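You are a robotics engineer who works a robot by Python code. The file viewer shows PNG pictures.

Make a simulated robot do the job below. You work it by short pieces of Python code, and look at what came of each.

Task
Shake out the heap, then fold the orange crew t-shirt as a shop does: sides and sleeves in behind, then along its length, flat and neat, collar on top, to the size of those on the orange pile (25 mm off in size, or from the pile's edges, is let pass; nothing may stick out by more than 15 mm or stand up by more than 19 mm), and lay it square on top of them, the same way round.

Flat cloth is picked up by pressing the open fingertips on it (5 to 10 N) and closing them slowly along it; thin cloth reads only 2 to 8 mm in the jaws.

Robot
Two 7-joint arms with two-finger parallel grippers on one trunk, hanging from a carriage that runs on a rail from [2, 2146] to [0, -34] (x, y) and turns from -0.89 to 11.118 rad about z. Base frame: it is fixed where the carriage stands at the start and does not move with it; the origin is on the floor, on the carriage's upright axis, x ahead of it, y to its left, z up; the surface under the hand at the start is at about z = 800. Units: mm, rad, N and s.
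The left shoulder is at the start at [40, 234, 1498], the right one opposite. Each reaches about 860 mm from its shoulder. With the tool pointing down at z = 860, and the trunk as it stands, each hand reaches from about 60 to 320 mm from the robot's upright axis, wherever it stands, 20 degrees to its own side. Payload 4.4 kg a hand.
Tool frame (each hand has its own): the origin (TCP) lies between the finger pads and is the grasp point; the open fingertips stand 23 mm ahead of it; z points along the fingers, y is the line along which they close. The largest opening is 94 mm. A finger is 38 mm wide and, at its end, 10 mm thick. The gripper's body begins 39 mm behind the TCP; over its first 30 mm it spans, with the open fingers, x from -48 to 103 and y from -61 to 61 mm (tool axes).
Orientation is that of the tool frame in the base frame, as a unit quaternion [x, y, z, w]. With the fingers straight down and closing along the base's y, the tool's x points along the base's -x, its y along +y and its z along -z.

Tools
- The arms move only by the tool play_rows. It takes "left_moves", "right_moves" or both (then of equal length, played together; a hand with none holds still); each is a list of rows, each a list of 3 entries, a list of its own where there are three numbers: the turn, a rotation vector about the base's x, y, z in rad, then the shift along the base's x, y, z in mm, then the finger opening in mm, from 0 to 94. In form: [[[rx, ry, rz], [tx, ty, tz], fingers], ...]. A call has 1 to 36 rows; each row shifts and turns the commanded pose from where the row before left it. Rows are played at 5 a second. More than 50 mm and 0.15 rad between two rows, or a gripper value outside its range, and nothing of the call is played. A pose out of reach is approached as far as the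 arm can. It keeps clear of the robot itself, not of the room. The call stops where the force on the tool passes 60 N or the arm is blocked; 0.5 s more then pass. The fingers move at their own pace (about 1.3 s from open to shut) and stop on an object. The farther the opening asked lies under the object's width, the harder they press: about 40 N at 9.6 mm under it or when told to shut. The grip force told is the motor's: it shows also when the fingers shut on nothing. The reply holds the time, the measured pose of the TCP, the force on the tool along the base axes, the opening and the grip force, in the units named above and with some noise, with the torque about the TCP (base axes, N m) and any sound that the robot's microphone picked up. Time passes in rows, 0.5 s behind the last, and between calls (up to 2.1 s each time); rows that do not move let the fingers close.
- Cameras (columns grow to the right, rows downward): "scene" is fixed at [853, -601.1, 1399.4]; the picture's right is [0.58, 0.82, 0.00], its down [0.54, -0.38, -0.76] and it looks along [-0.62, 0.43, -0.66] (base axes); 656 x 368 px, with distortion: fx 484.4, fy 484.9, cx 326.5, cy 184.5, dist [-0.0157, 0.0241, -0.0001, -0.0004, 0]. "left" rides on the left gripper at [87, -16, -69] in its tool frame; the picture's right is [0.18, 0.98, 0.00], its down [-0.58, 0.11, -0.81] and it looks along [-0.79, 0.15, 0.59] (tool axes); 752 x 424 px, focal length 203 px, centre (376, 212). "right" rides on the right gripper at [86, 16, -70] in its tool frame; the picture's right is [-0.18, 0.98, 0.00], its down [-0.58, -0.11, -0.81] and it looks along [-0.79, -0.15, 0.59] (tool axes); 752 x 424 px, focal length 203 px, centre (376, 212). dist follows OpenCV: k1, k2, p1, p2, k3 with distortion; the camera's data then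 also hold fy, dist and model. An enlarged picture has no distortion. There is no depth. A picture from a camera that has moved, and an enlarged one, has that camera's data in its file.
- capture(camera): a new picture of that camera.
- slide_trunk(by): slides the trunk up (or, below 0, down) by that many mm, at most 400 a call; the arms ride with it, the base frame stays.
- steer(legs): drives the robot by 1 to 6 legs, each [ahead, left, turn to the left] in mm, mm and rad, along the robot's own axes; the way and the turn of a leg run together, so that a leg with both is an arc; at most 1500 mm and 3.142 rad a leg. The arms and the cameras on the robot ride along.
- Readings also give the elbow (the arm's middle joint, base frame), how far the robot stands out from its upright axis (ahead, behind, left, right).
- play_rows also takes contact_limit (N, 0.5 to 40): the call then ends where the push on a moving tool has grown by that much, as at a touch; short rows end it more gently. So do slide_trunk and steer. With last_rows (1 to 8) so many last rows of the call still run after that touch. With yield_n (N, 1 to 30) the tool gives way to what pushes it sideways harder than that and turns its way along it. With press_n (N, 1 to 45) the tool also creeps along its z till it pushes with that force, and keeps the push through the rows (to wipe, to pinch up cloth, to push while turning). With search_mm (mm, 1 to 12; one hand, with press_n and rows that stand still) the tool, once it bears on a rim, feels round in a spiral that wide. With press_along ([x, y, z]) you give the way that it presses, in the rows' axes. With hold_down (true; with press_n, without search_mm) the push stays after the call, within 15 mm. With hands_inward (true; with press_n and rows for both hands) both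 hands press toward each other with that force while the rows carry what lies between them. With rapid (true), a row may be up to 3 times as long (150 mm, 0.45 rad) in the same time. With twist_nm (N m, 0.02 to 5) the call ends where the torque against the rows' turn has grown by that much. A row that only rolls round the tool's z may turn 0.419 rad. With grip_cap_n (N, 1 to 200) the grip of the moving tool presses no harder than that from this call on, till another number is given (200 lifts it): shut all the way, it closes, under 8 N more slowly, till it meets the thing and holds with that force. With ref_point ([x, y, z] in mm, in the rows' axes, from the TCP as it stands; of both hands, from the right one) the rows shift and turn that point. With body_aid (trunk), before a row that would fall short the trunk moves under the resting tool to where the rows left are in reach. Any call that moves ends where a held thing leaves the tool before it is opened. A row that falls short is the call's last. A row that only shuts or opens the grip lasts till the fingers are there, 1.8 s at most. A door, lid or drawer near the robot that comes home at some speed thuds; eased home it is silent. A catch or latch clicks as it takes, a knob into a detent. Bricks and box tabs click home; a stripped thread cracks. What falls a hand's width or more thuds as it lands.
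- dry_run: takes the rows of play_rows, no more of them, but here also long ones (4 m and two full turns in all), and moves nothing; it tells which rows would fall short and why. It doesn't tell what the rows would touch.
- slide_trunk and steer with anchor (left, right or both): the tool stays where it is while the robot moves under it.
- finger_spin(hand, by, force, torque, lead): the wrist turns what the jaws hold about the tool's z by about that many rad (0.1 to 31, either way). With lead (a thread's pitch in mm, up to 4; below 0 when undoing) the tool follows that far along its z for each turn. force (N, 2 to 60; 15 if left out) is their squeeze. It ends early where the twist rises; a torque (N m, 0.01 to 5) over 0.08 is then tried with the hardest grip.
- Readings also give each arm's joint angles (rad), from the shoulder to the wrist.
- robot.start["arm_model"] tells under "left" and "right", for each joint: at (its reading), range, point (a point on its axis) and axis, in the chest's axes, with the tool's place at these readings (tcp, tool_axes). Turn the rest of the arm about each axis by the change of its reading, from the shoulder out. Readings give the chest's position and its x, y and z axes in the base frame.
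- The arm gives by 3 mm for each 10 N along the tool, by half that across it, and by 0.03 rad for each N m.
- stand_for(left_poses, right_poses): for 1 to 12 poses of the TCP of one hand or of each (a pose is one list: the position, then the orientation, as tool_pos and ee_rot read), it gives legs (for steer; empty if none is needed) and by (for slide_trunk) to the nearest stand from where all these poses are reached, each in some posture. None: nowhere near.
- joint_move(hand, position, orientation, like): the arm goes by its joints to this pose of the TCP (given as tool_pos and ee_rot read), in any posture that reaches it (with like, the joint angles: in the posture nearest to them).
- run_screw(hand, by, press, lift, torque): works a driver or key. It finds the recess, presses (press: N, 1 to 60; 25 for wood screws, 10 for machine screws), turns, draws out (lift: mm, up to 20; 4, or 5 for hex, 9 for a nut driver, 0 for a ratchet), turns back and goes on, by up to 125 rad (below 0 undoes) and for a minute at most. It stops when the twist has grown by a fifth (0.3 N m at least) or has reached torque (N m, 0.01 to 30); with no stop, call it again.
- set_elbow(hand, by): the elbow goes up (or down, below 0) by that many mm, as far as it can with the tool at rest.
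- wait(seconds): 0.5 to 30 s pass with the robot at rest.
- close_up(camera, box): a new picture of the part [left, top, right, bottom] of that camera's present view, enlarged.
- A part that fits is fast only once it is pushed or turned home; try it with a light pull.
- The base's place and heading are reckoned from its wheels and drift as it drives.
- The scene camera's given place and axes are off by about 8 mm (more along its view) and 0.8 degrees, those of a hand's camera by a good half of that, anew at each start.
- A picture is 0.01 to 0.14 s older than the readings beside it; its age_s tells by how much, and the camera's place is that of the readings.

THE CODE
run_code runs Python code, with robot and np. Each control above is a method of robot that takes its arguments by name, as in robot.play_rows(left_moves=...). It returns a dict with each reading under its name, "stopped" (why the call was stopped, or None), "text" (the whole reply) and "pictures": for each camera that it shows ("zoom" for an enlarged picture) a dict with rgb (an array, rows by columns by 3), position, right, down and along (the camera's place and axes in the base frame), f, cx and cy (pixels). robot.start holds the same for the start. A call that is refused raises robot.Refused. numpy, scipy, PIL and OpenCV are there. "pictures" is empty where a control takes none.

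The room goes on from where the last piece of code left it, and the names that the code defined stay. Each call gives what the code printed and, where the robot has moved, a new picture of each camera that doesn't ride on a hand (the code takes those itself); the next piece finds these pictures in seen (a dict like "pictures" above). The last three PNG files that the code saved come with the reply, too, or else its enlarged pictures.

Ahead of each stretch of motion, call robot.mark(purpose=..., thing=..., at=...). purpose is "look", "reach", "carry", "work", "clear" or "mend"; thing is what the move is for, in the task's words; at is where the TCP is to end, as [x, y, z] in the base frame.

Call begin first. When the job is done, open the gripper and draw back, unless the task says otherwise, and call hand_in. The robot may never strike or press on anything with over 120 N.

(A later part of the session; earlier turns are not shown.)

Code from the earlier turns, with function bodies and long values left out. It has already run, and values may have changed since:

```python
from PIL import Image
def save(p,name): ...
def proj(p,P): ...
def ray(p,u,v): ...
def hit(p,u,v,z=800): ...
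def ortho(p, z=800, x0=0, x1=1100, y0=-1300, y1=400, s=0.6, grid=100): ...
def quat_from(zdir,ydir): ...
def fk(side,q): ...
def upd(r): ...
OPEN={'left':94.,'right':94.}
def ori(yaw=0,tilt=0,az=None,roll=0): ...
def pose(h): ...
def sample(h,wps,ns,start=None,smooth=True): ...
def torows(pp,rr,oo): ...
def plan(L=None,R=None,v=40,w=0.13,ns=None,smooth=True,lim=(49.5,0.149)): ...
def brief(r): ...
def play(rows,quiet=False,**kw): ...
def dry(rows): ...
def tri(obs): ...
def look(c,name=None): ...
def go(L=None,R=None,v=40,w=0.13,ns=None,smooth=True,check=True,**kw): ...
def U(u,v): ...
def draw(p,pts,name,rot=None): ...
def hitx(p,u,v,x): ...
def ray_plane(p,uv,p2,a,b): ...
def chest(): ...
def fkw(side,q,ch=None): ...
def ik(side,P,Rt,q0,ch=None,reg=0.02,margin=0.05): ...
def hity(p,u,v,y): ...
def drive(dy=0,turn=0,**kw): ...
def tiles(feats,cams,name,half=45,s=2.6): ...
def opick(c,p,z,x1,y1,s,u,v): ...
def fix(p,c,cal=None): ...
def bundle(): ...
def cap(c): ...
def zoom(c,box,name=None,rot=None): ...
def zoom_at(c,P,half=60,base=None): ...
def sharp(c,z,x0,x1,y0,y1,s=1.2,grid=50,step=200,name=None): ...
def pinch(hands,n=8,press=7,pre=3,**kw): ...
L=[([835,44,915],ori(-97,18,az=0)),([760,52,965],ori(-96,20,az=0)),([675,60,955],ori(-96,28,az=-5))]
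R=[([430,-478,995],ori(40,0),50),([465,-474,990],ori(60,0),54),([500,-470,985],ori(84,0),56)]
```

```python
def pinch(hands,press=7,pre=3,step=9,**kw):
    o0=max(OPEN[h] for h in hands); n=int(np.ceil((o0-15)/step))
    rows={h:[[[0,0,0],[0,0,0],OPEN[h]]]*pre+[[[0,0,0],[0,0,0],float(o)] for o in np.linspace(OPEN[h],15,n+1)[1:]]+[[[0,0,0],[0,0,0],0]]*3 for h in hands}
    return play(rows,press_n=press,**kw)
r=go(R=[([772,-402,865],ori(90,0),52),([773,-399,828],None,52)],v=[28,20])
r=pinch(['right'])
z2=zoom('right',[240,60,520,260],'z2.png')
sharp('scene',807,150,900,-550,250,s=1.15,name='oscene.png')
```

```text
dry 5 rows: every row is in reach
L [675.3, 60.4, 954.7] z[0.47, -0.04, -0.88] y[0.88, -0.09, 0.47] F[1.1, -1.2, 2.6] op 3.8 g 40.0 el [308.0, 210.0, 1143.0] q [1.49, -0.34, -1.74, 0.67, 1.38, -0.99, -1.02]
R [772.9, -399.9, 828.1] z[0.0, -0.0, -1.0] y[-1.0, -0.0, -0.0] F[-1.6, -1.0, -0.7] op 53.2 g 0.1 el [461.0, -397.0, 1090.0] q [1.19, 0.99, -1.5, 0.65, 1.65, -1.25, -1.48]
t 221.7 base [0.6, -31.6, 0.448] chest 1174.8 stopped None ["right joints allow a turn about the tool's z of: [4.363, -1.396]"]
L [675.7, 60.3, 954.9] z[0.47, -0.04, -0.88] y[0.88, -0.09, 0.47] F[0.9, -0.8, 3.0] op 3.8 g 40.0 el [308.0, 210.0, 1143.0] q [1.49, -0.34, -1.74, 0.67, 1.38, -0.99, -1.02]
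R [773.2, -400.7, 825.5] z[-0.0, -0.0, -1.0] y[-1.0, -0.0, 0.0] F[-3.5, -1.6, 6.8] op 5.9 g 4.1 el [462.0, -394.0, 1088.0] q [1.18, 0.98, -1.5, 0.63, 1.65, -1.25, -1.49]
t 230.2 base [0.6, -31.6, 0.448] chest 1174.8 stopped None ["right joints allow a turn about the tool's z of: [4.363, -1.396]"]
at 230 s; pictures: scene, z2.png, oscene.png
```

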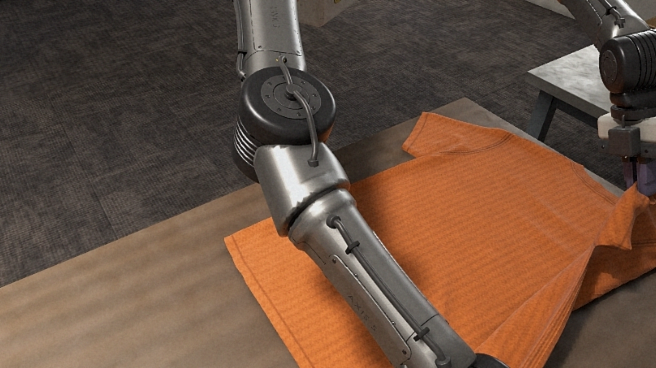

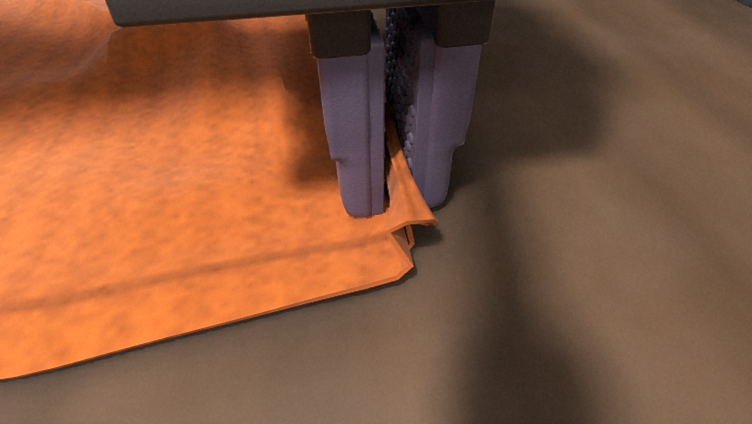

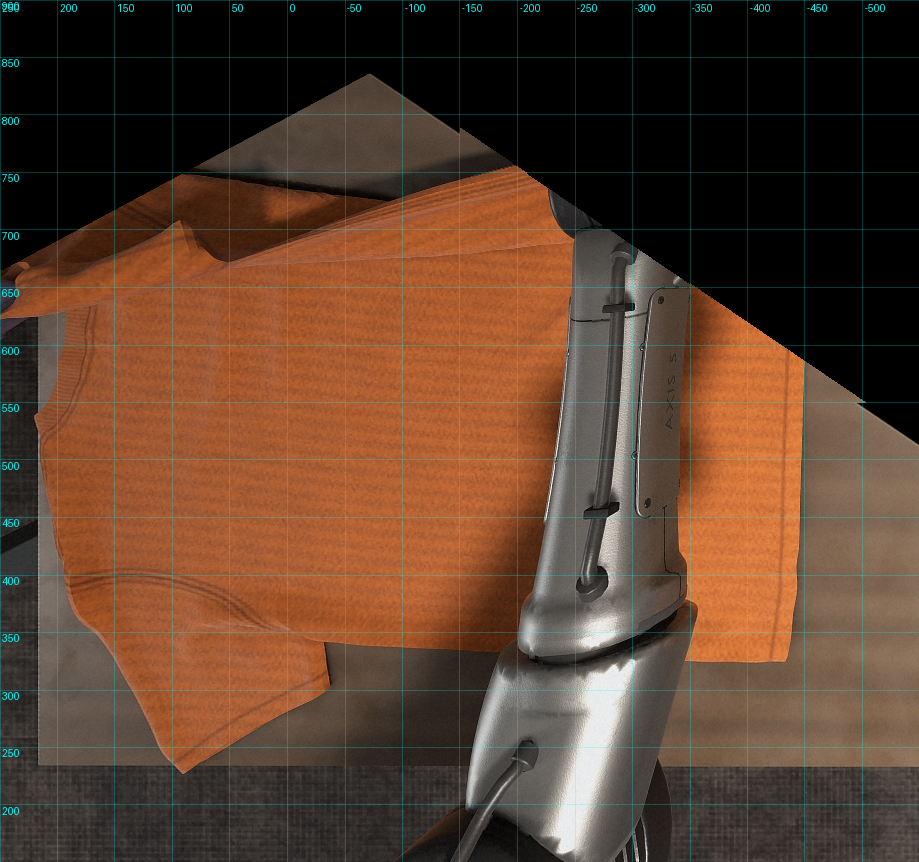

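```python
robot.mark(purpose='work',thing='orange crew t-shirt (fold the far side in)',at=[632,-424,845])
L=[([668,61,952],None),([650,63,940],None),([622,66,912],None),([592,69,865],None),([585,69,850],None)]
R=[([770,-402,848],ori(89,2,az=0)),([742,-411,884],ori(88,8,az=0)),([690,-420,890],ori(87,16,az=0)),([642,-424,860],ori(86,22,az=-4)),([628,-424,843],ori(86,25,az=-4))]
r=go(L,R,v=[14,22,24,24,14],grip_cap_n=200)
pr=look('right');pl=look('left')
sharp('scene',815,150,900,-550,250,s=1.15,name='oscene.png')
```

```text
dry 13 rows: every row is in reach
L [584.7, 69.3, 849.8] z[0.47, -0.04, -0.88] y[0.88, -0.09, 0.47] F[-0.2, -0.9, 3.4] op 3.8 g 40.0 el [290.0, 292.0, 1106.0] q [1.4, -0.11, -1.91, 1.19, 1.08, -0.91, -0.57]
R [627.8, -423.1, 840.0] z[0.42, -0.03, -0.91] y[-0.9, 0.06, -0.42] F[-1.4, -1.2, 0.1] op 3.1 g 40.2 el [320.0, -553.0, 1164.0] q [1.02, 1.59, -1.59, 1.74, 1.05, -0.71, -0.59]
t 233.3 base [0.6, -31.6, 0.448] chest 1177.8 stopped None ["left joints allow a turn about the tool's z of: [2.618, -4.189]", "right joints allow a turn about the tool's z of: [3.491, -2.269]"]
at 233 s; pictures: scene, right.png, left.png, oscene.png
```

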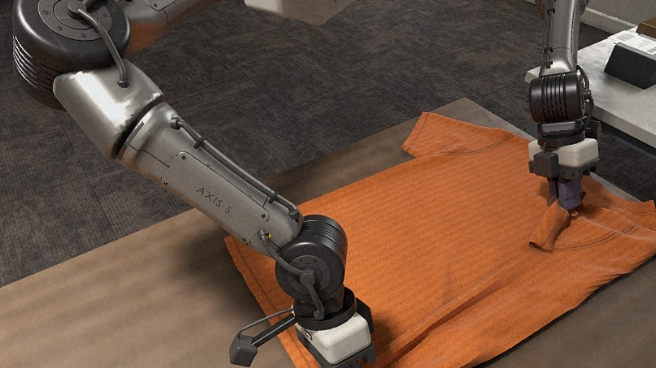

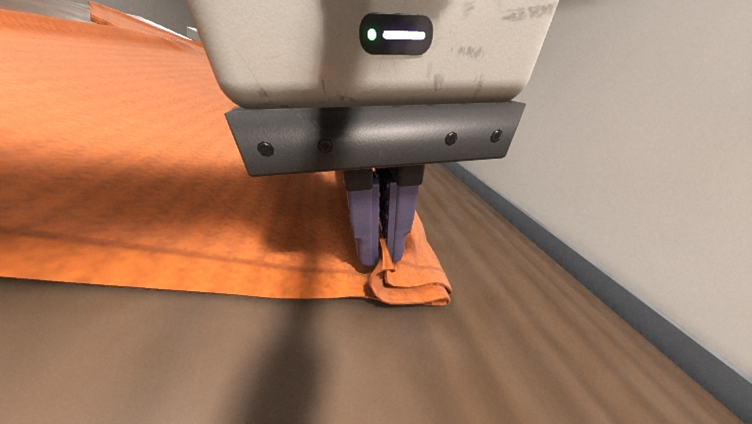

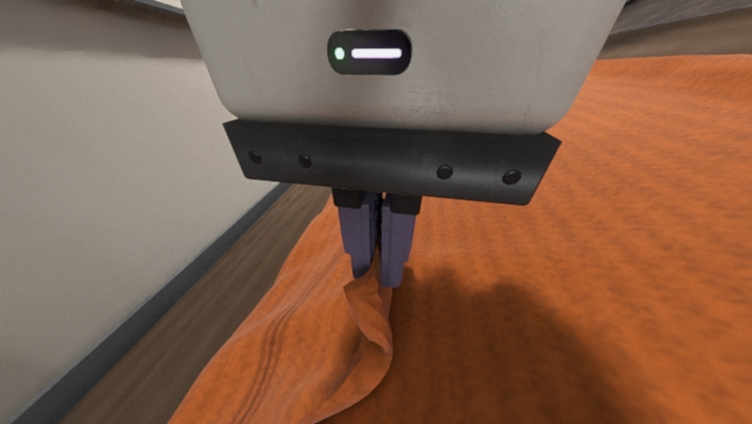

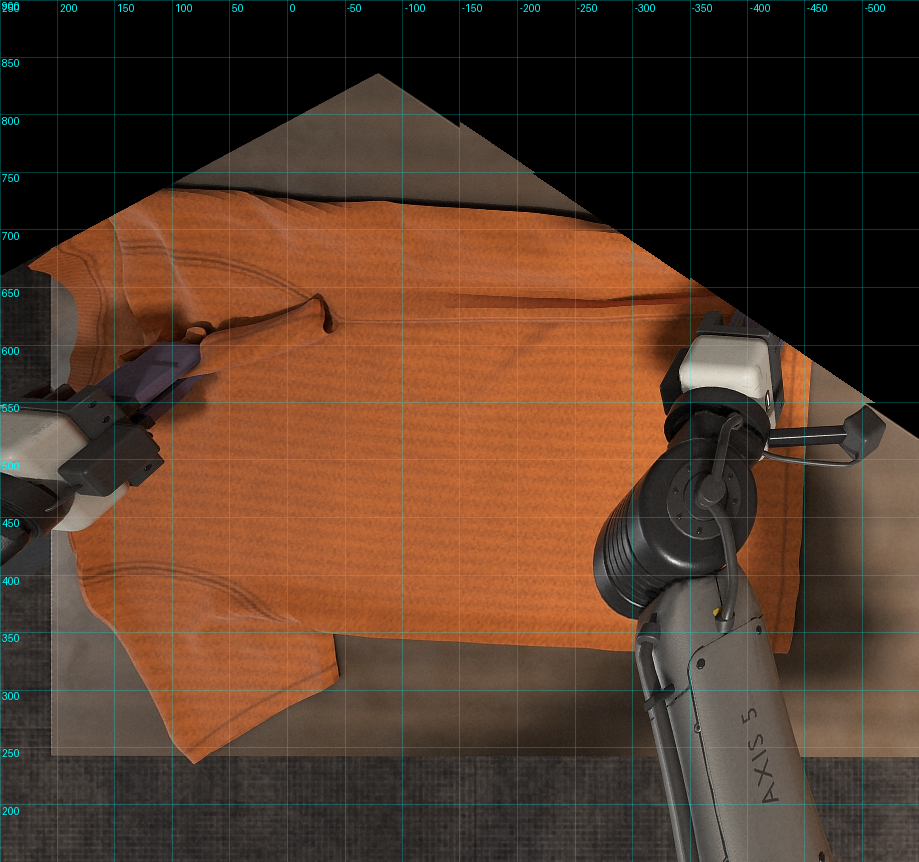

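```python
z1=zoom('right',[270,90,430,210],'z1.png'); z2=zoom('scene',[420,180,656,368],'z2.png')
print('hem fold',hit(pr,*U(451,297),807),'curl',hit(pr,*U(367,290),807),'hem base',hit(pr,*U(300,297),803))
z3=zoom('left',[330,0,600,220],'z3.png')
```

```text
hem fold [ 695.41 -449.32  807.  ] curl [ 632.12 -446.14  807.  ] hem base [ 597.18 -448.45  803.  ]
at 233 s; pictures: z1.png, z2.png, z3.png
```

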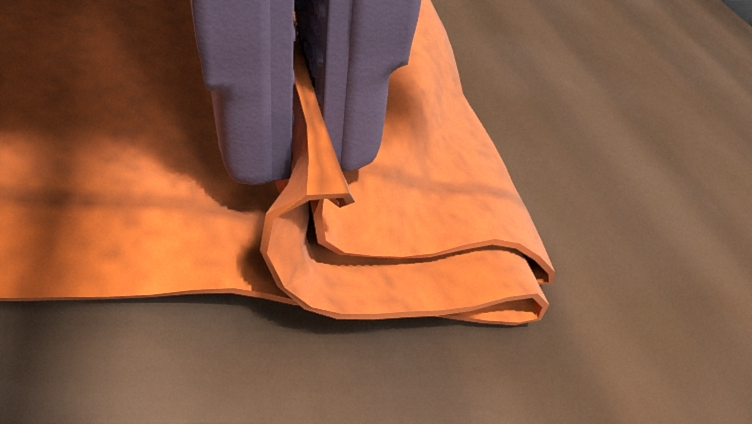

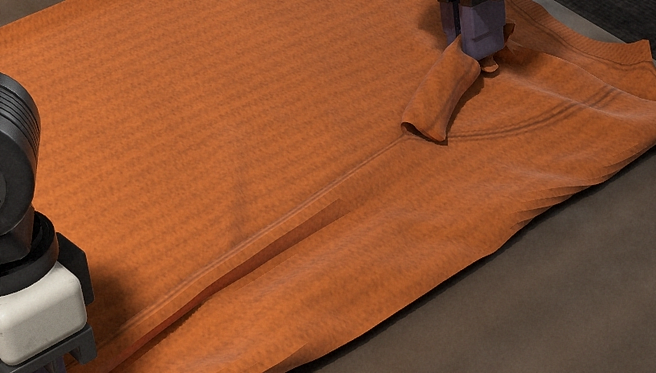

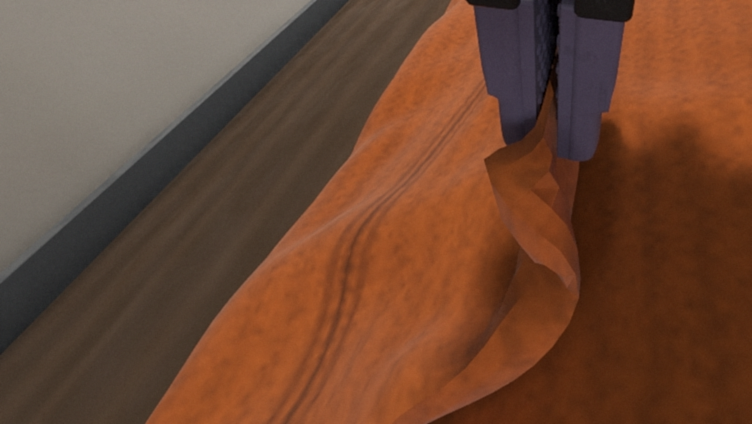

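```python
L=[([573,70,846],ori(-96,32,az=-5),0),([573,70,843],None,16),([500,78,840],None,16),([480,80,900],ori(-96,20,az=-5),30)]
R=[([620,-424,840],ori(86,32,az=-4),0),([620,-424,838],None,16),([560,-420,836],None,16),([540,-420,900],ori(86,20,az=-4),30)]
r=go(L[:1],R[:1],v=6)
robot.mark(purpose='clear',thing='orange crew t-shirt',at=[480,80,900])
r=go(L[1:],R[1:],ns=[2,5,3],smooth=False)
z2=zoom('scene',[400,160,656,368],'z2.png')
pr=look('right');pl=look('left')
```

```text
dry 3 rows: every row is in reach
L [572.1, 69.7, 846.2] z[0.53, -0.05, -0.85] y[0.84, -0.09, 0.53] F[3.0, 1.0, 2.2] op 3.8 g 40.0 el [286.0, 306.0, 1104.0] q [1.4, -0.07, -1.92, 1.29, 0.95, -0.89, -0.44]
R [619.1, -423.7, 839.3] z[0.53, -0.03, -0.85] y[-0.84, 0.06, -0.53] F[0.1, -0.1, 1.2] op 3.1 g 40.0 el [310.0, -558.0, 1170.0] q [0.99, 1.62, -1.63, 1.81, 0.76, -0.62, -0.33]
t 234.5 base [0.6, -31.6, 0.448] chest 1177.8 stopped None ["left joints allow a turn about the tool's z of: [2.967, -4.189]", "right joints allow a turn about the tool's z of: [3.316, -2.618]"]
dry 10 rows: every row is in reach
L [480.2, 80.0, 899.7] z[0.34, -0.03, -0.94] y[0.93, -0.11, 0.34] F[0.7, 1.2, 2.1] op 30.4 g 0.2 el [274.0, 355.0, 1156.0] q [1.54, 0.06, -1.89, 1.66, 1.16, -1.11, -0.39]
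R [540.9, -420.4, 899.8] z[0.34, -0.03, -0.94] y[-0.94, 0.06, -0.34] F[1.1, -2.6, -0.1] op 30.4 g 0.0 el [253.0, -581.0, 1213.0] q [1.02, 1.82, -1.54, 2.06, 1.11, -0.85, -0.58]
t 237.2 base [0.6, -31.6, 0.448] chest 1179.6 stopped None ["left joints allow a turn about the tool's z of: [2.793, -4.189]", "right joints allow a turn about the tool's z of: [3.665, -2.443]"]
at 237 s; pictures: scene, z2.png, right.png, left.png
```

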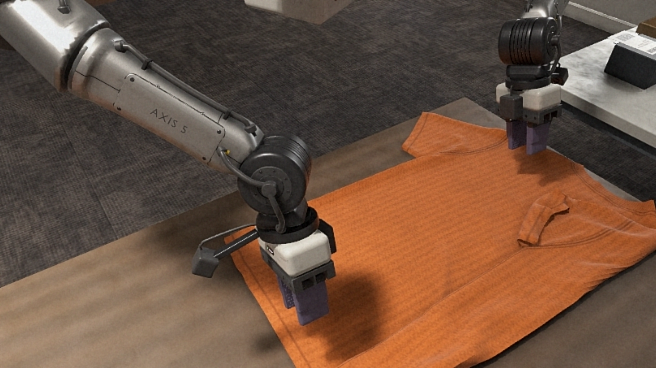

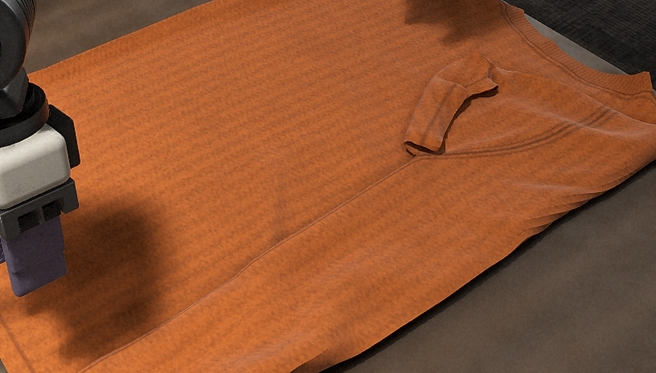

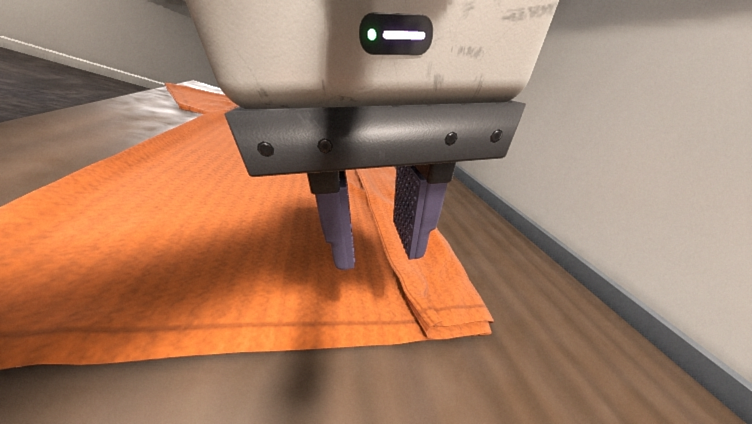

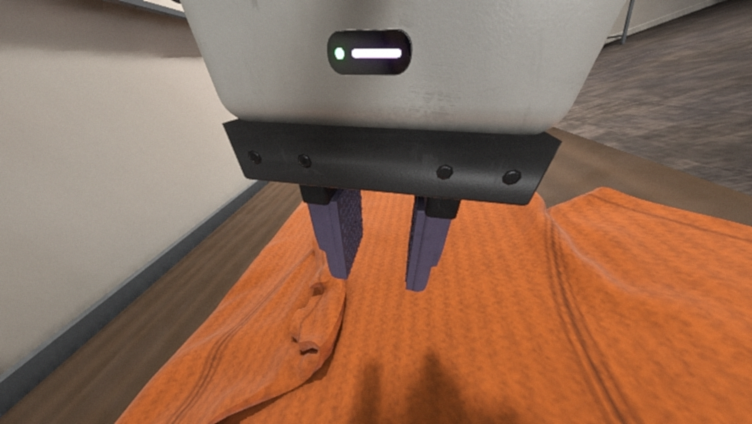

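```python
za=zoom('scene',[505,175,600,255],'z1.png'); zb=zoom('left',[390,20,500,190],'z2.png')
sharp('scene',808,450,800,-150,250,s=2.2,name='oscene.png')
```

```text
at 237 s; pictures: z1.png, z2.png, oscene.png
```

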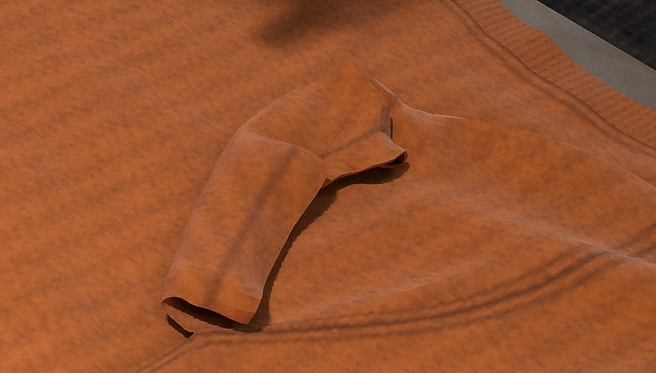

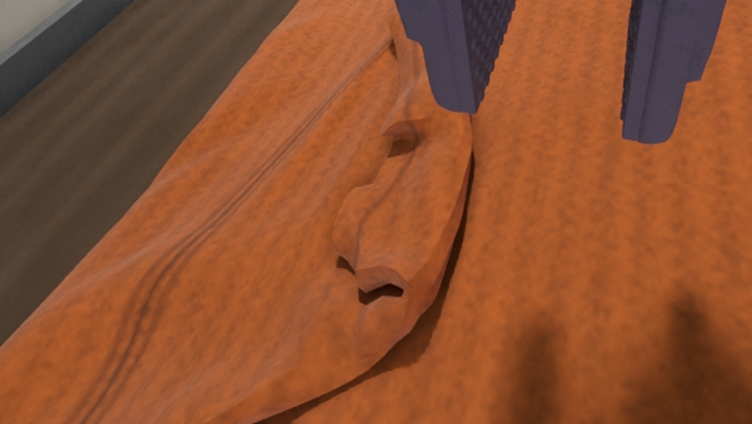

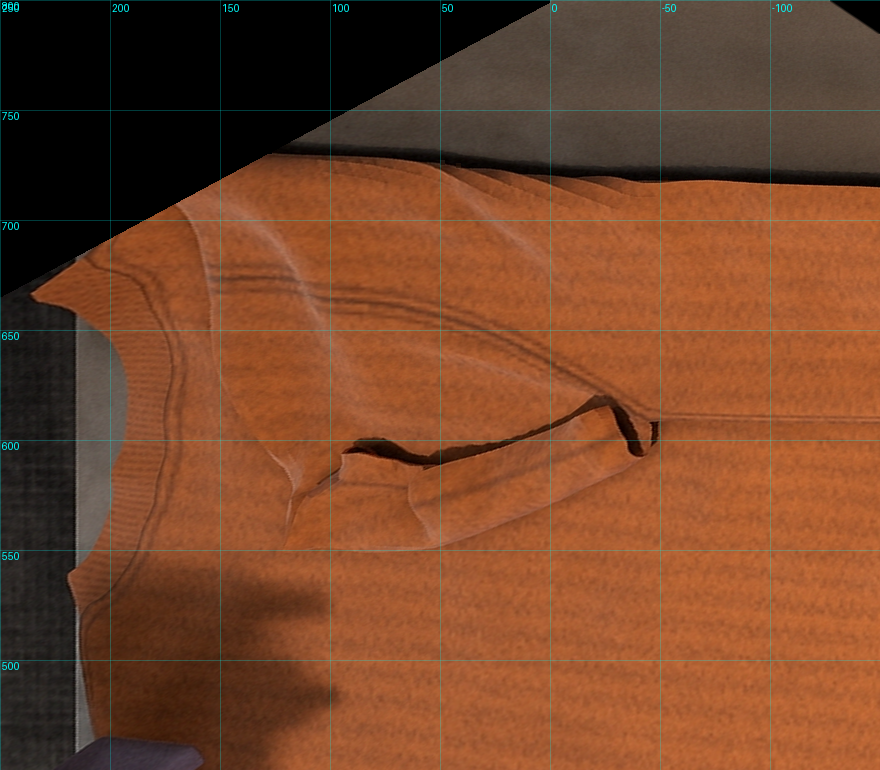

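```python
print('cuff a',tri([(za,407,155),(zb,*U(338,250))]))
print('cuff b',tri([(za,392,105),(zb,*U(362,288))]))
print('cuff c',tri([(za,327,180),(zb,*U(385,133))]))
print('cuff d',tri([(za,250,322),(zb,*U(393,38))]))
```

```text
cuff a (array([597.08,  88.58, 811.28]), [0.24116101515869892, 0.24116101515845456])
cuff b (array([578.72, 103.13, 814.8 ]), [0.565847718300906, 0.5658477183007228])
cuff c (array([591.32,  46.04, 817.06]), [0.23478056287913876, 0.23478056287902724])
cuff d (array([617.37, -24.68, 808.66]), [1.5174746694539836, 1.5174746694538432])
at 237 s; pictures: none, as the robot has not moved
```

```python
robot.mark(purpose='work',thing='orange crew t-shirt (stroke the far cuff flat)',at=[505,45,831])
L=[([600,66,880],ori(-88,4,az=0),0),([624,62,842],ori(-85,0),0),([612,60,831],None,0),([560,54,831],None,0),([500,48,832],None,0),([470,48,880],None,0)]
r=go(L,v=[35,25,12,15,18,30])
za=zoom('scene',[470,160,620,260],'z1.png'); pl=look('left')
```

```text
dry 18 rows: left hand would fall short: row 5, 6 (row 5: joint 2 at its end (1 is at the shoulder); short by 11.0 mm and 0.017 rad; another posture of the arm reaches the last pose; with body_aid the robot looks for a place from which the rows are in reach)
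Traceback (most recent call last):
  File "code79", line 4, in <module>
    r=go(L,v=[35,25,12,15,18,30])
  File "code15", line 6, in go
    if 'every row is in reach' not in d['text']: raise RuntimeError('not played')
                                                 ^^^^^^^^^^^^^^^^^^^^^^^^^^^^^^^^
RuntimeError: not played
at 237 s; pictures: scene
```

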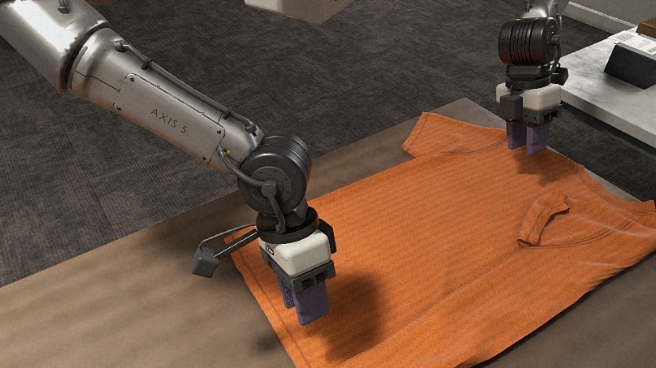

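```python
r=drive(turn=-0.55,anchor='both')
r=upd(robot.slide_trunk(by=55)); brief(r)
L=[([600,66,885],ori(-88,4,az=0),0),([624,62,842],ori(-85,0),0),([612,60,831],None,0),([560,54,831],None,0),([500,48,832],None,0),([470,48,880],None,0)]
r=go(L,v=[35,25,12,15,18,30])
za=zoom('scene',[470,160,620,260],'z1.png'); pl=look('left')
```

```text
L [480.7, 81.1, 899.5] z[0.34, -0.03, -0.94] y[0.93, -0.11, 0.34] F[1.4, -1.7, 3.3] op 30.4 g 0.0 el [387.0, 388.0, 1170.0] q [1.59, 0.7, -1.99, 2.12, 1.0, -1.2, -0.01]
R [541.1, -420.2, 900.1] z[0.34, -0.03, -0.94] y[-0.94, 0.06, -0.34] F[0.3, -1.6, -2.8] op 30.4 g 0.1 el [208.0, -582.0, 1096.0] q [1.2, 0.98, -1.4, 1.71, 1.11, -1.2, -0.82]
t 242.3 base [-1.5, -28.6, -0.1] chest 1176.4 stopped None []
L [480.3, 80.5, 953.9] z[0.34, -0.03, -0.94] y[0.93, -0.11, 0.34] F[1.8, -1.7, 2.5] op 30.4 g 0.1 el [387.0, 388.0, 1225.0] q [1.59, 0.7, -1.99, 2.12, 1.0, -1.2, -0.01]
R [540.8, -420.2, 954.3] z[0.34, -0.03, -0.94] y[-0.94, 0.06, -0.34] F[0.7, 0.1, 0.0] op 30.4 g 0.1 el [208.0, -582.0, 1151.0] q [1.2, 0.98, -1.41, 1.71, 1.11, -1.2, -0.82]
t 243.6 base [-1.5, -28.6, -0.1] chest 1230.5 stopped None []
dry 18 rows: every row is in reach
L [470.2, 48.5, 881.1] z[0.0, 0.0, -1.0] y[1.0, 0.09, 0.0] F[1.8, -1.6, 0.8] op 0.0 g 28.8 el [408.0, 338.0, 1180.0] q [1.45, 0.56, -1.97, 1.85, 1.33, -1.16, -0.02]
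R [541.3, -420.4, 954.9] z[0.34, -0.03, -0.94] y[-0.94, 0.06, -0.34] F[-1.1, -0.5, -2.9] op 30.4 g 0.0 el [208.0, -581.0, 1152.0] q [1.2, 0.98, -1.41, 1.71, 1.11, -1.2, -0.82]
t 247.6 base [-1.5, -28.6, -0.1] chest 1232.1 stopped None ["left joints allow a turn about the tool's z of: [2.967, -3.142]"]
at 248 s; pictures: scene, z1.png, left.png
```

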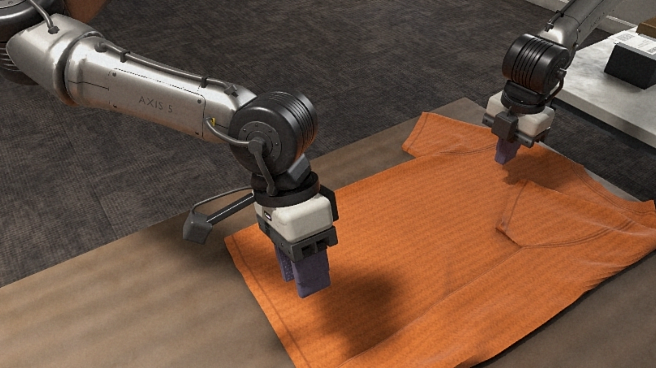

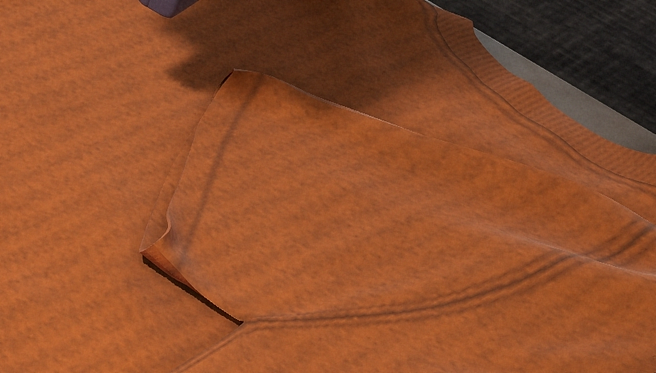

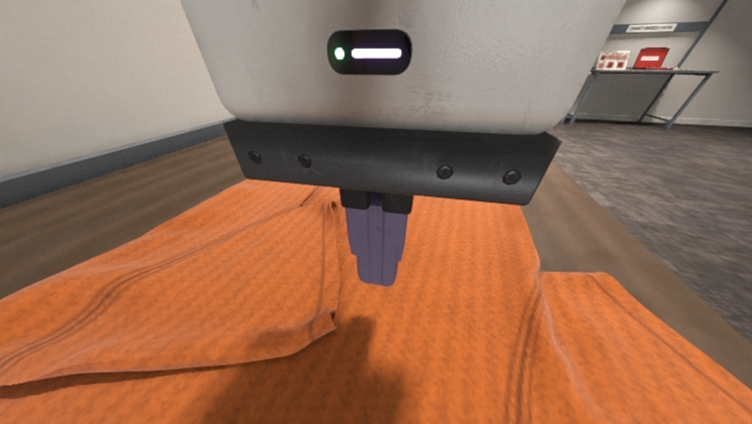

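```python
sharp('scene',805,150,900,-550,250,s=1.15,name='oscene.png')
sharp('right',805,150,900,-550,250,s=1.15,name='oright.png')
```

```text
at 248 s; pictures: oscene.png, oright.png
```

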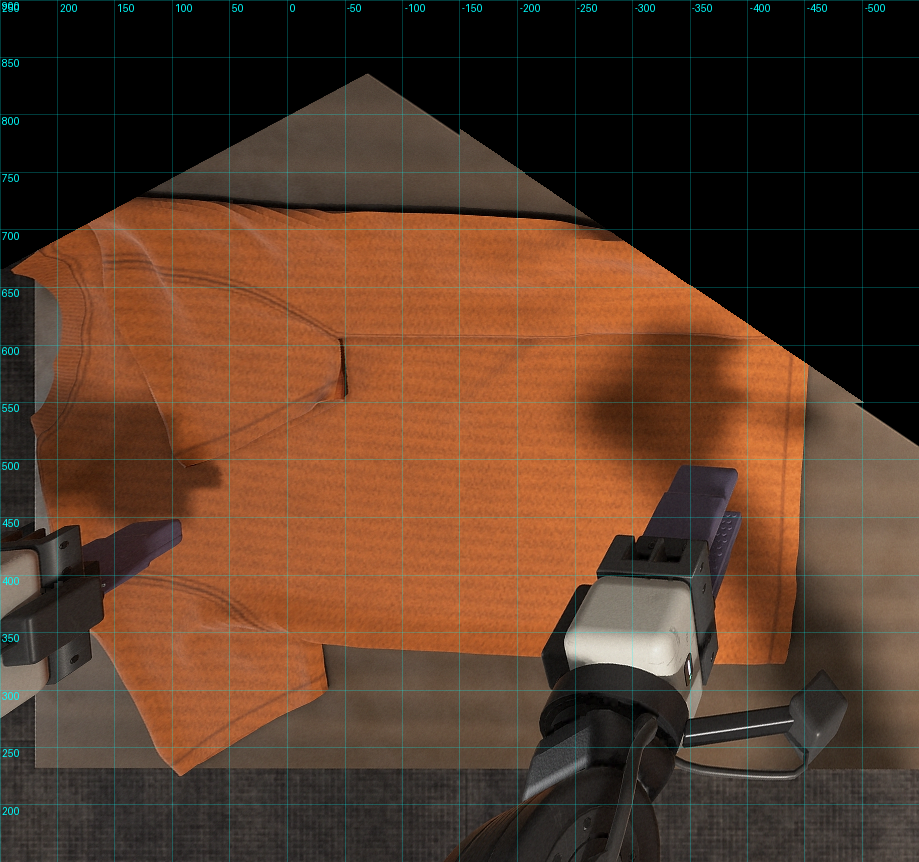

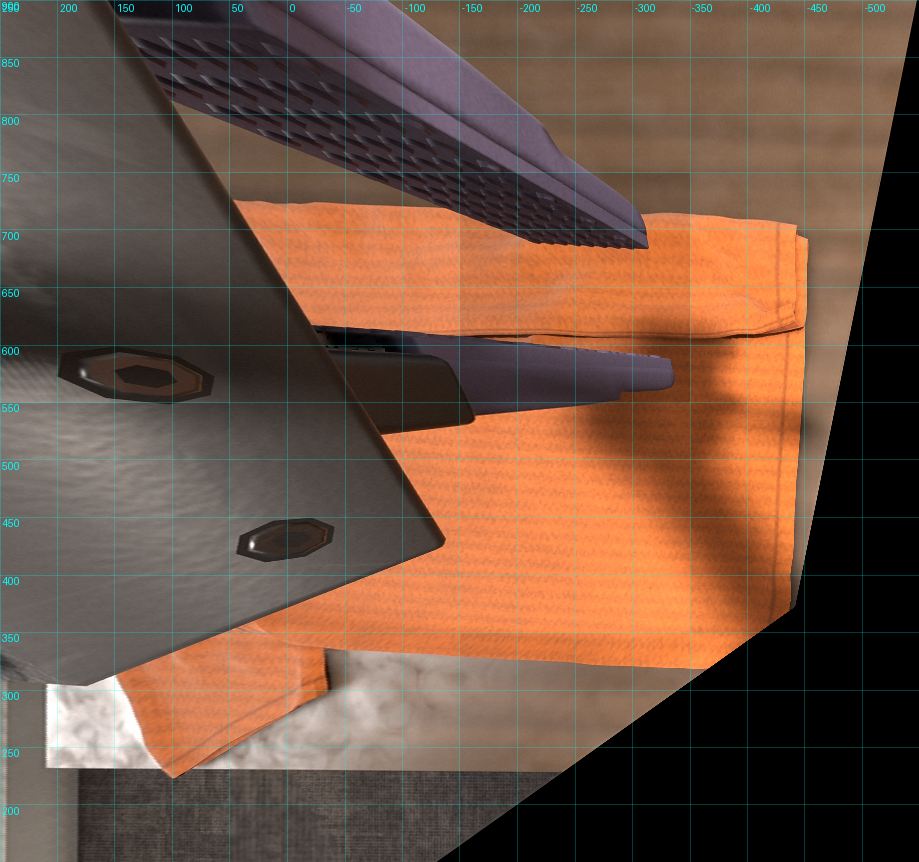

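```python
robot.mark(purpose='reach',thing='orange crew t-shirt (near cuff and hem corner)',at=[258,63,825])
L=[([350,60,890],ori(-70,0),50),([262,65,868],ori(-60,0),50)]
R=[([420,-412,920],ori(87,8,az=0),50),([336,-407,868],ori(88,0),50)]
r=go(L,R,v=35)
pl=look('left');pr=look('right')
a=sharp('left',803,180,400,-80,160,s=1.8,step=240); b=sharp('right',803,240,460,-500,-260,s=1.8,step=240)
im=Image.new('RGB',(a.size[0]*2,a.size[1]));im.paste(a,(0,0));im.paste(b,(a.size[0],0));im.save('o1.png')
```

```text
dry 7 rows: every row is in reach
L [262.9, 64.8, 867.5] z[0.0, -0.0, -1.0] y[0.87, 0.5, 0.0] F[1.5, 2.8, 2.0] op 49.7 g 0.0 el [384.0, 356.0, 1115.0] q [1.25, 0.6, -2.05, 2.4, 0.89, -1.36, 1.0]
R [336.3, -407.0, 868.5] z[0.0, -0.0, -1.0] y[-1.0, 0.03, -0.0] F[-0.6, -1.6, -0.7] op 50.0 g 0.0 el [115.0, -620.0, 1144.0] q [0.97, 1.22, -1.51, 2.11, 1.12, -1.25, -0.68]
t 249.5 base [-1.5, -28.6, -0.1] chest 1231.6 stopped None ["left joints allow a turn about the tool's z of: [4.363, -2.618]", "right joints allow a turn about the tool's z of: [3.665, -2.269]"]
at 250 s; pictures: scene, left.png, right.png, o1.png
```

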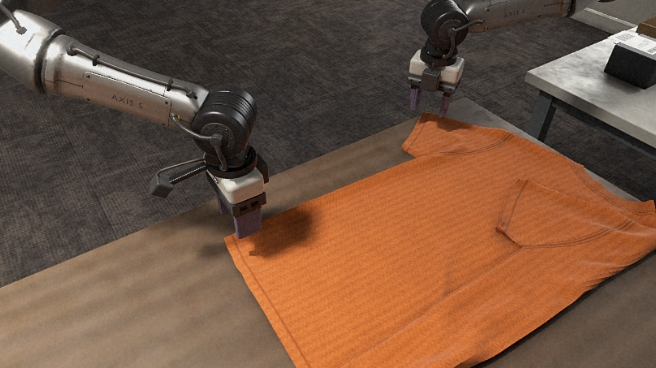

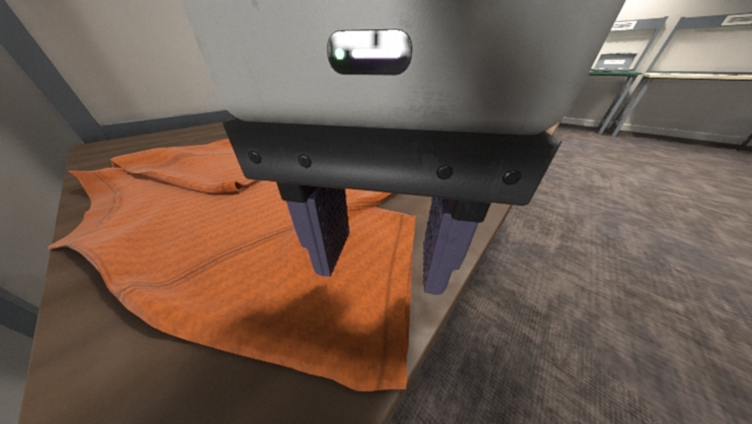

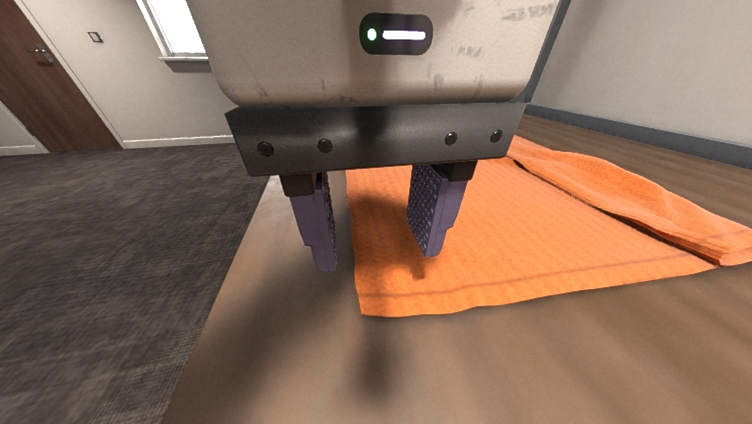

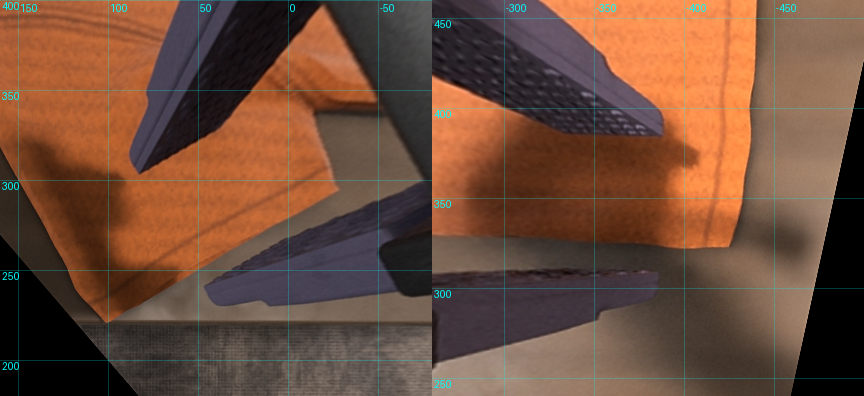

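```python
r=go([([255,69,828],None,50)],[([335,-399,828],None,50)],v=18)
r=pinch(['left','right'],pre=2)
a=Image.fromarray(zoom('left',[260,80,500,230])['rgb']).rotate(180);b=Image.fromarray(zoom('right',[260,80,500,230])['rgb']).rotate(180)
def side(ims,name):
    im=Image.new('RGB',(sum(i.size[0] for i in ims),max(i.size[1] for i in ims)));x=0
    for i in ims: im.paste(i,(x,0));x+=i.size[0]
    im.save(name)
side([a.resize((564,318)),b.resize((564,318))],'z1.png')
```

```text
dry 3 rows: every row is in reach
L [254.6, 68.8, 827.6] z[0.0, 0.0, -1.0] y[0.87, 0.5, 0.0] F[1.2, -1.8, 1.8] op 49.7 g 0.1 el [373.0, 357.0, 1090.0] q [1.17, 0.6, -2.09, 2.34, 0.79, -1.33, 0.99]
R [334.9, -398.8, 827.5] z[0.0, -0.0, -1.0] y[-1.0, 0.03, -0.0] F[-3.1, -1.3, 1.3] op 50.0 g 0.0 el [127.0, -612.0, 1126.0] q [0.94, 1.16, -1.57, 2.05, 1.05, -1.18, -0.65]
t 250.6 base [-1.5, -28.6, -0.1] chest 1231.6 stopped None ["left joints allow a turn about the tool's z of: [4.363, -2.967]", "right joints allow a turn about the tool's z of: [4.538, -2.443]"]
L [255.1, 69.1, 825.7] z[-0.0, -0.0, -1.0] y[0.87, 0.5, -0.0] F[0.2, -1.8, 7.4] op 5.9 g 6.3 el [371.0, 358.0, 1088.0] q [1.16, 0.6, -2.09, 2.33, 0.78, -1.32, 0.98]
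R [335.6, -399.1, 825.6] z[0.01, -0.0, -1.0] y[-1.0, 0.03, -0.01] F[-3.4, -0.7, 5.9] op 4.9 g 4.1 el [127.0, -611.0, 1125.0] q [0.93, 1.16, -1.57, 2.04, 1.04, -1.18, -0.64]
t 262.9 base [-1.5, -28.6, -0.1] chest 1231.6 stopped None ["left joints allow a turn about the tool's z of: [4.363, -3.142]", "right joints allow a turn about the tool's z of: [3.84, -2.443]"]
at 263 s; pictures: scene, z1.png
```

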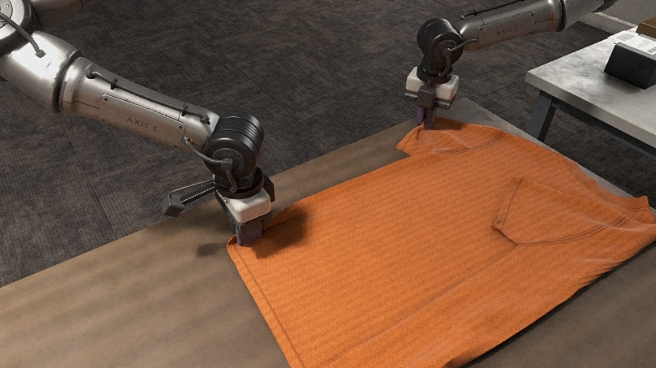

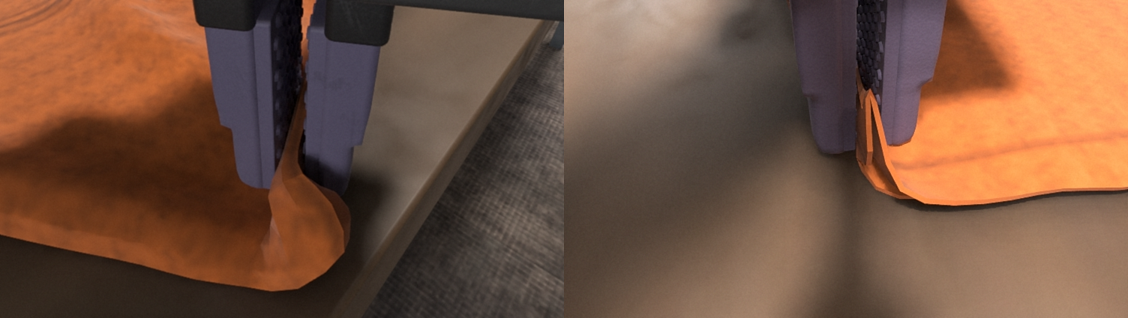

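```python
robot.mark(purpose='work',thing='orange crew t-shirt (fold the near side in)',at=[641,62,846])
L=[([266,69,852],ori(-62,0)),([335,68,930],ori(-72,0)),([450,66,985],ori(-92,0)),([568,63,935],ori(-112,4,az=180)),([625,62,868],ori(-120,8,az=180)),([641,62,846],ori(-122,10,az=180))]
R=[([338,-399,842],ori(88,0)),([368,-401,876],ori(88,4,az=180)),([430,-404,894],ori(88,10,az=180)),([492,-406,876],ori(87,18,az=180)),([518,-408,852],ori(87,24,az=180)),([527,-408,840],ori(87,27,az=180))]
r=go(L,R,v=[15,30,32,32,28,14],grip_cap_n=200)
pr=look('right');pl=look('left')
sharp('scene',810,300,850,-550,250,s=1.15,name='oscene.png')
```

```text
dry 21 rows: every row is in reach
L [640.0, 62.1, 843.7] z[-0.17, -0.0, -0.98] y[0.84, -0.53, -0.15] F[1.7, -0.6, 3.5] op 3.5 g 40.2 el [423.0, 236.0, 1132.0] q [1.32, 0.28, -1.83, 0.87, 1.71, -1.3, -1.44]
R [525.5, -407.2, 837.5] z[-0.46, 0.0, -0.89] y[-0.89, 0.05, 0.46] F[-4.5, -1.9, 1.2] op 2.4 g 40.4 el [301.0, -474.0, 1098.0] q [1.15, 0.57, -1.52, 0.97, 1.52, -1.68, -1.22]
t 267.6 base [-1.5, -28.6, -0.1] chest 1231.6 stopped None ["left joints allow a turn about the tool's z of: [1.571, -4.538]", "right joints allow a turn about the tool's z of: [4.189, -1.745]"]
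at 268 s; pictures: scene, right.png, left.png, oscene.png
```

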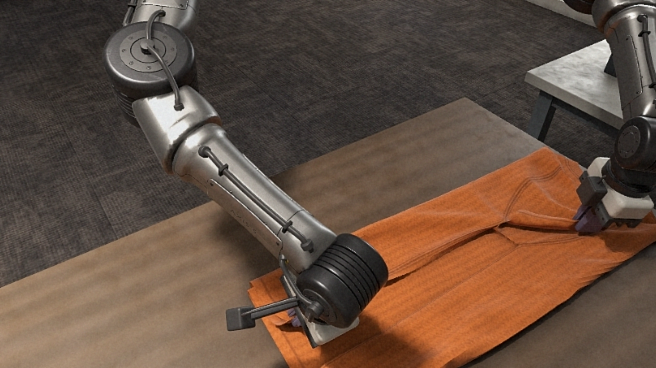

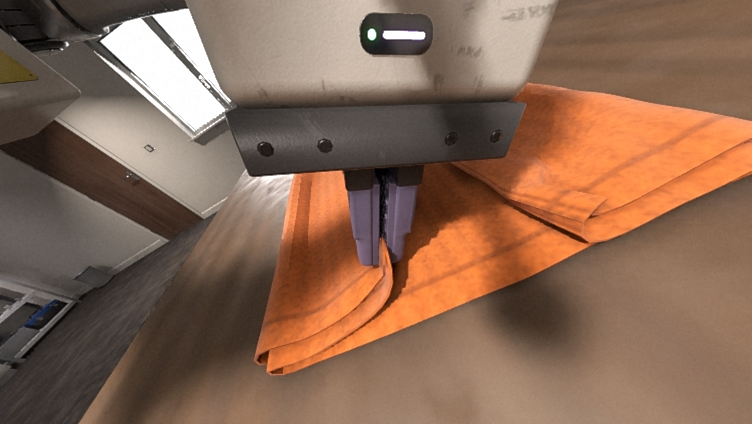

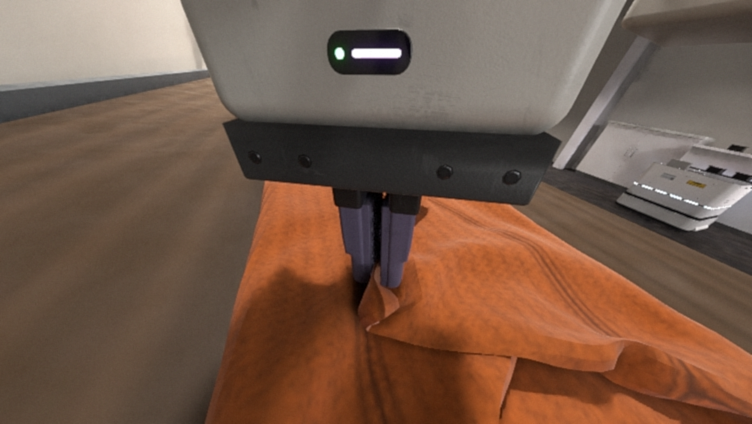

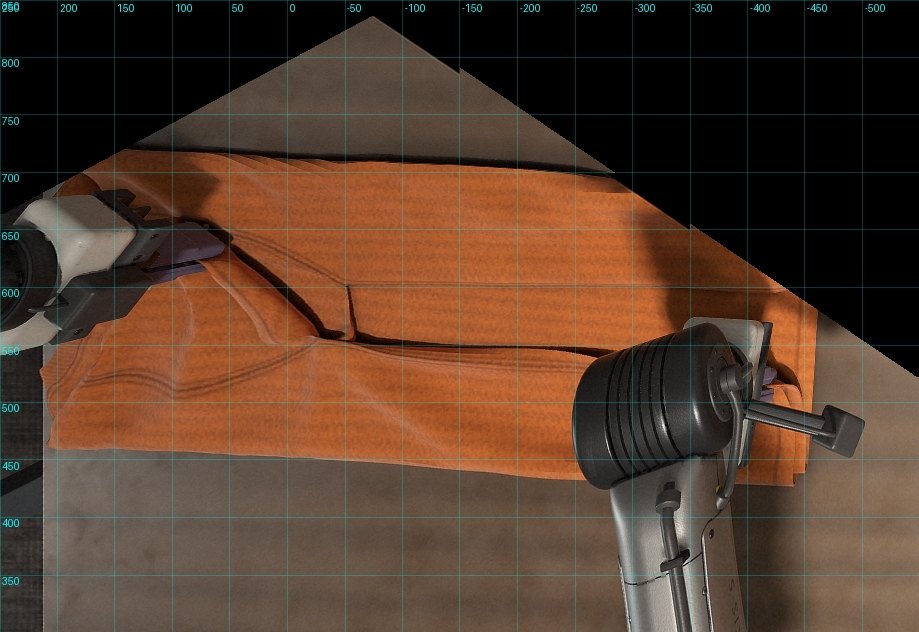

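```python
za=zoom('scene',[470,160,630,270],'z1.png'); zb=zoom('left',[200,20,450,240],'z2.png')
```

```text
at 268 s; pictures: z1.png, z2.png
```

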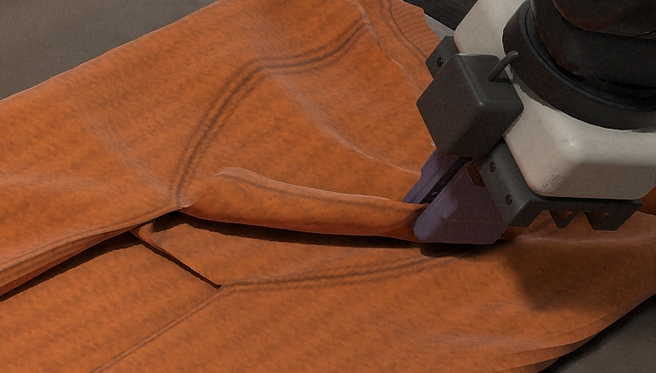

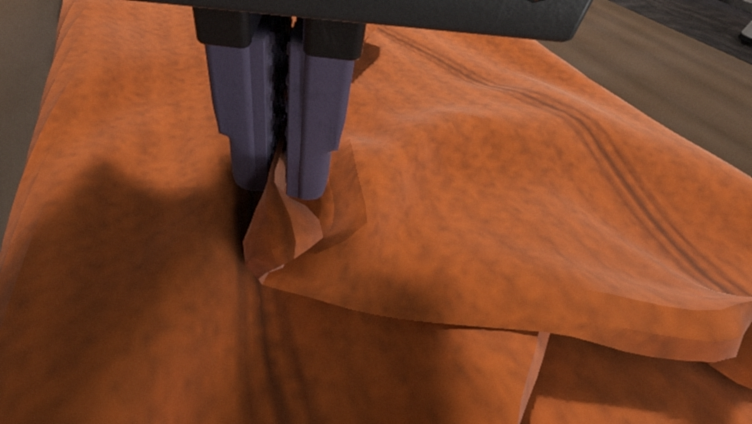

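```python
robot.mark(purpose='clear',thing='orange crew t-shirt',at=[660,30,900])
L=[([636,62,839],ori(-125,6,az=180),16),([686,30,837],ori(-128,4,az=0),16),([670,30,885],ori(-130,4,az=0),16),([560,40,900],ori(-132,0),0)]
R=[([524,-407,836],ori(87,24,az=180),16),([574,-408,835],ori(87,18,az=180),16),([572,-412,885],ori(87,10,az=180),30),([520,-440,980],ori(87,0),40)]
r=go(L,R,ns=[2,5,2,4],smooth=False)
za=zoom('scene',[470,160,630,270],'z1.png'); pr=look('right');pl=look('left')
```

```text
dry 13 rows: every row is in reach
L [560.5, 39.5, 900.6] z[0.0, 0.0, -1.0] y[0.74, -0.67, -0.0] F[1.2, 0.8, 1.1] op 0.0 g 31.1 el [421.0, 306.0, 1191.0] q [1.49, 0.47, -1.93, 1.53, 1.5, -1.17, -1.11]
R [520.6, -440.8, 980.1] z[0.0, -0.0, -1.0] y[-1.0, 0.05, -0.0] F[-2.3, 0.9, 0.3] op 40.9 g 0.1 el [224.0, -576.0, 1169.0] q [1.3, 0.95, -1.42, 1.57, 1.41, -1.5, -1.0]
t 271.6 base [-1.5, -28.6, -0.1] chest 1231.1 stopped None ["left joints allow a turn about the tool's z of: [1.745, -4.189]", "right joints allow a turn about the tool's z of: [4.014, -1.92]"]
at 272 s; pictures: scene, z1.png, right.png, left.png
```

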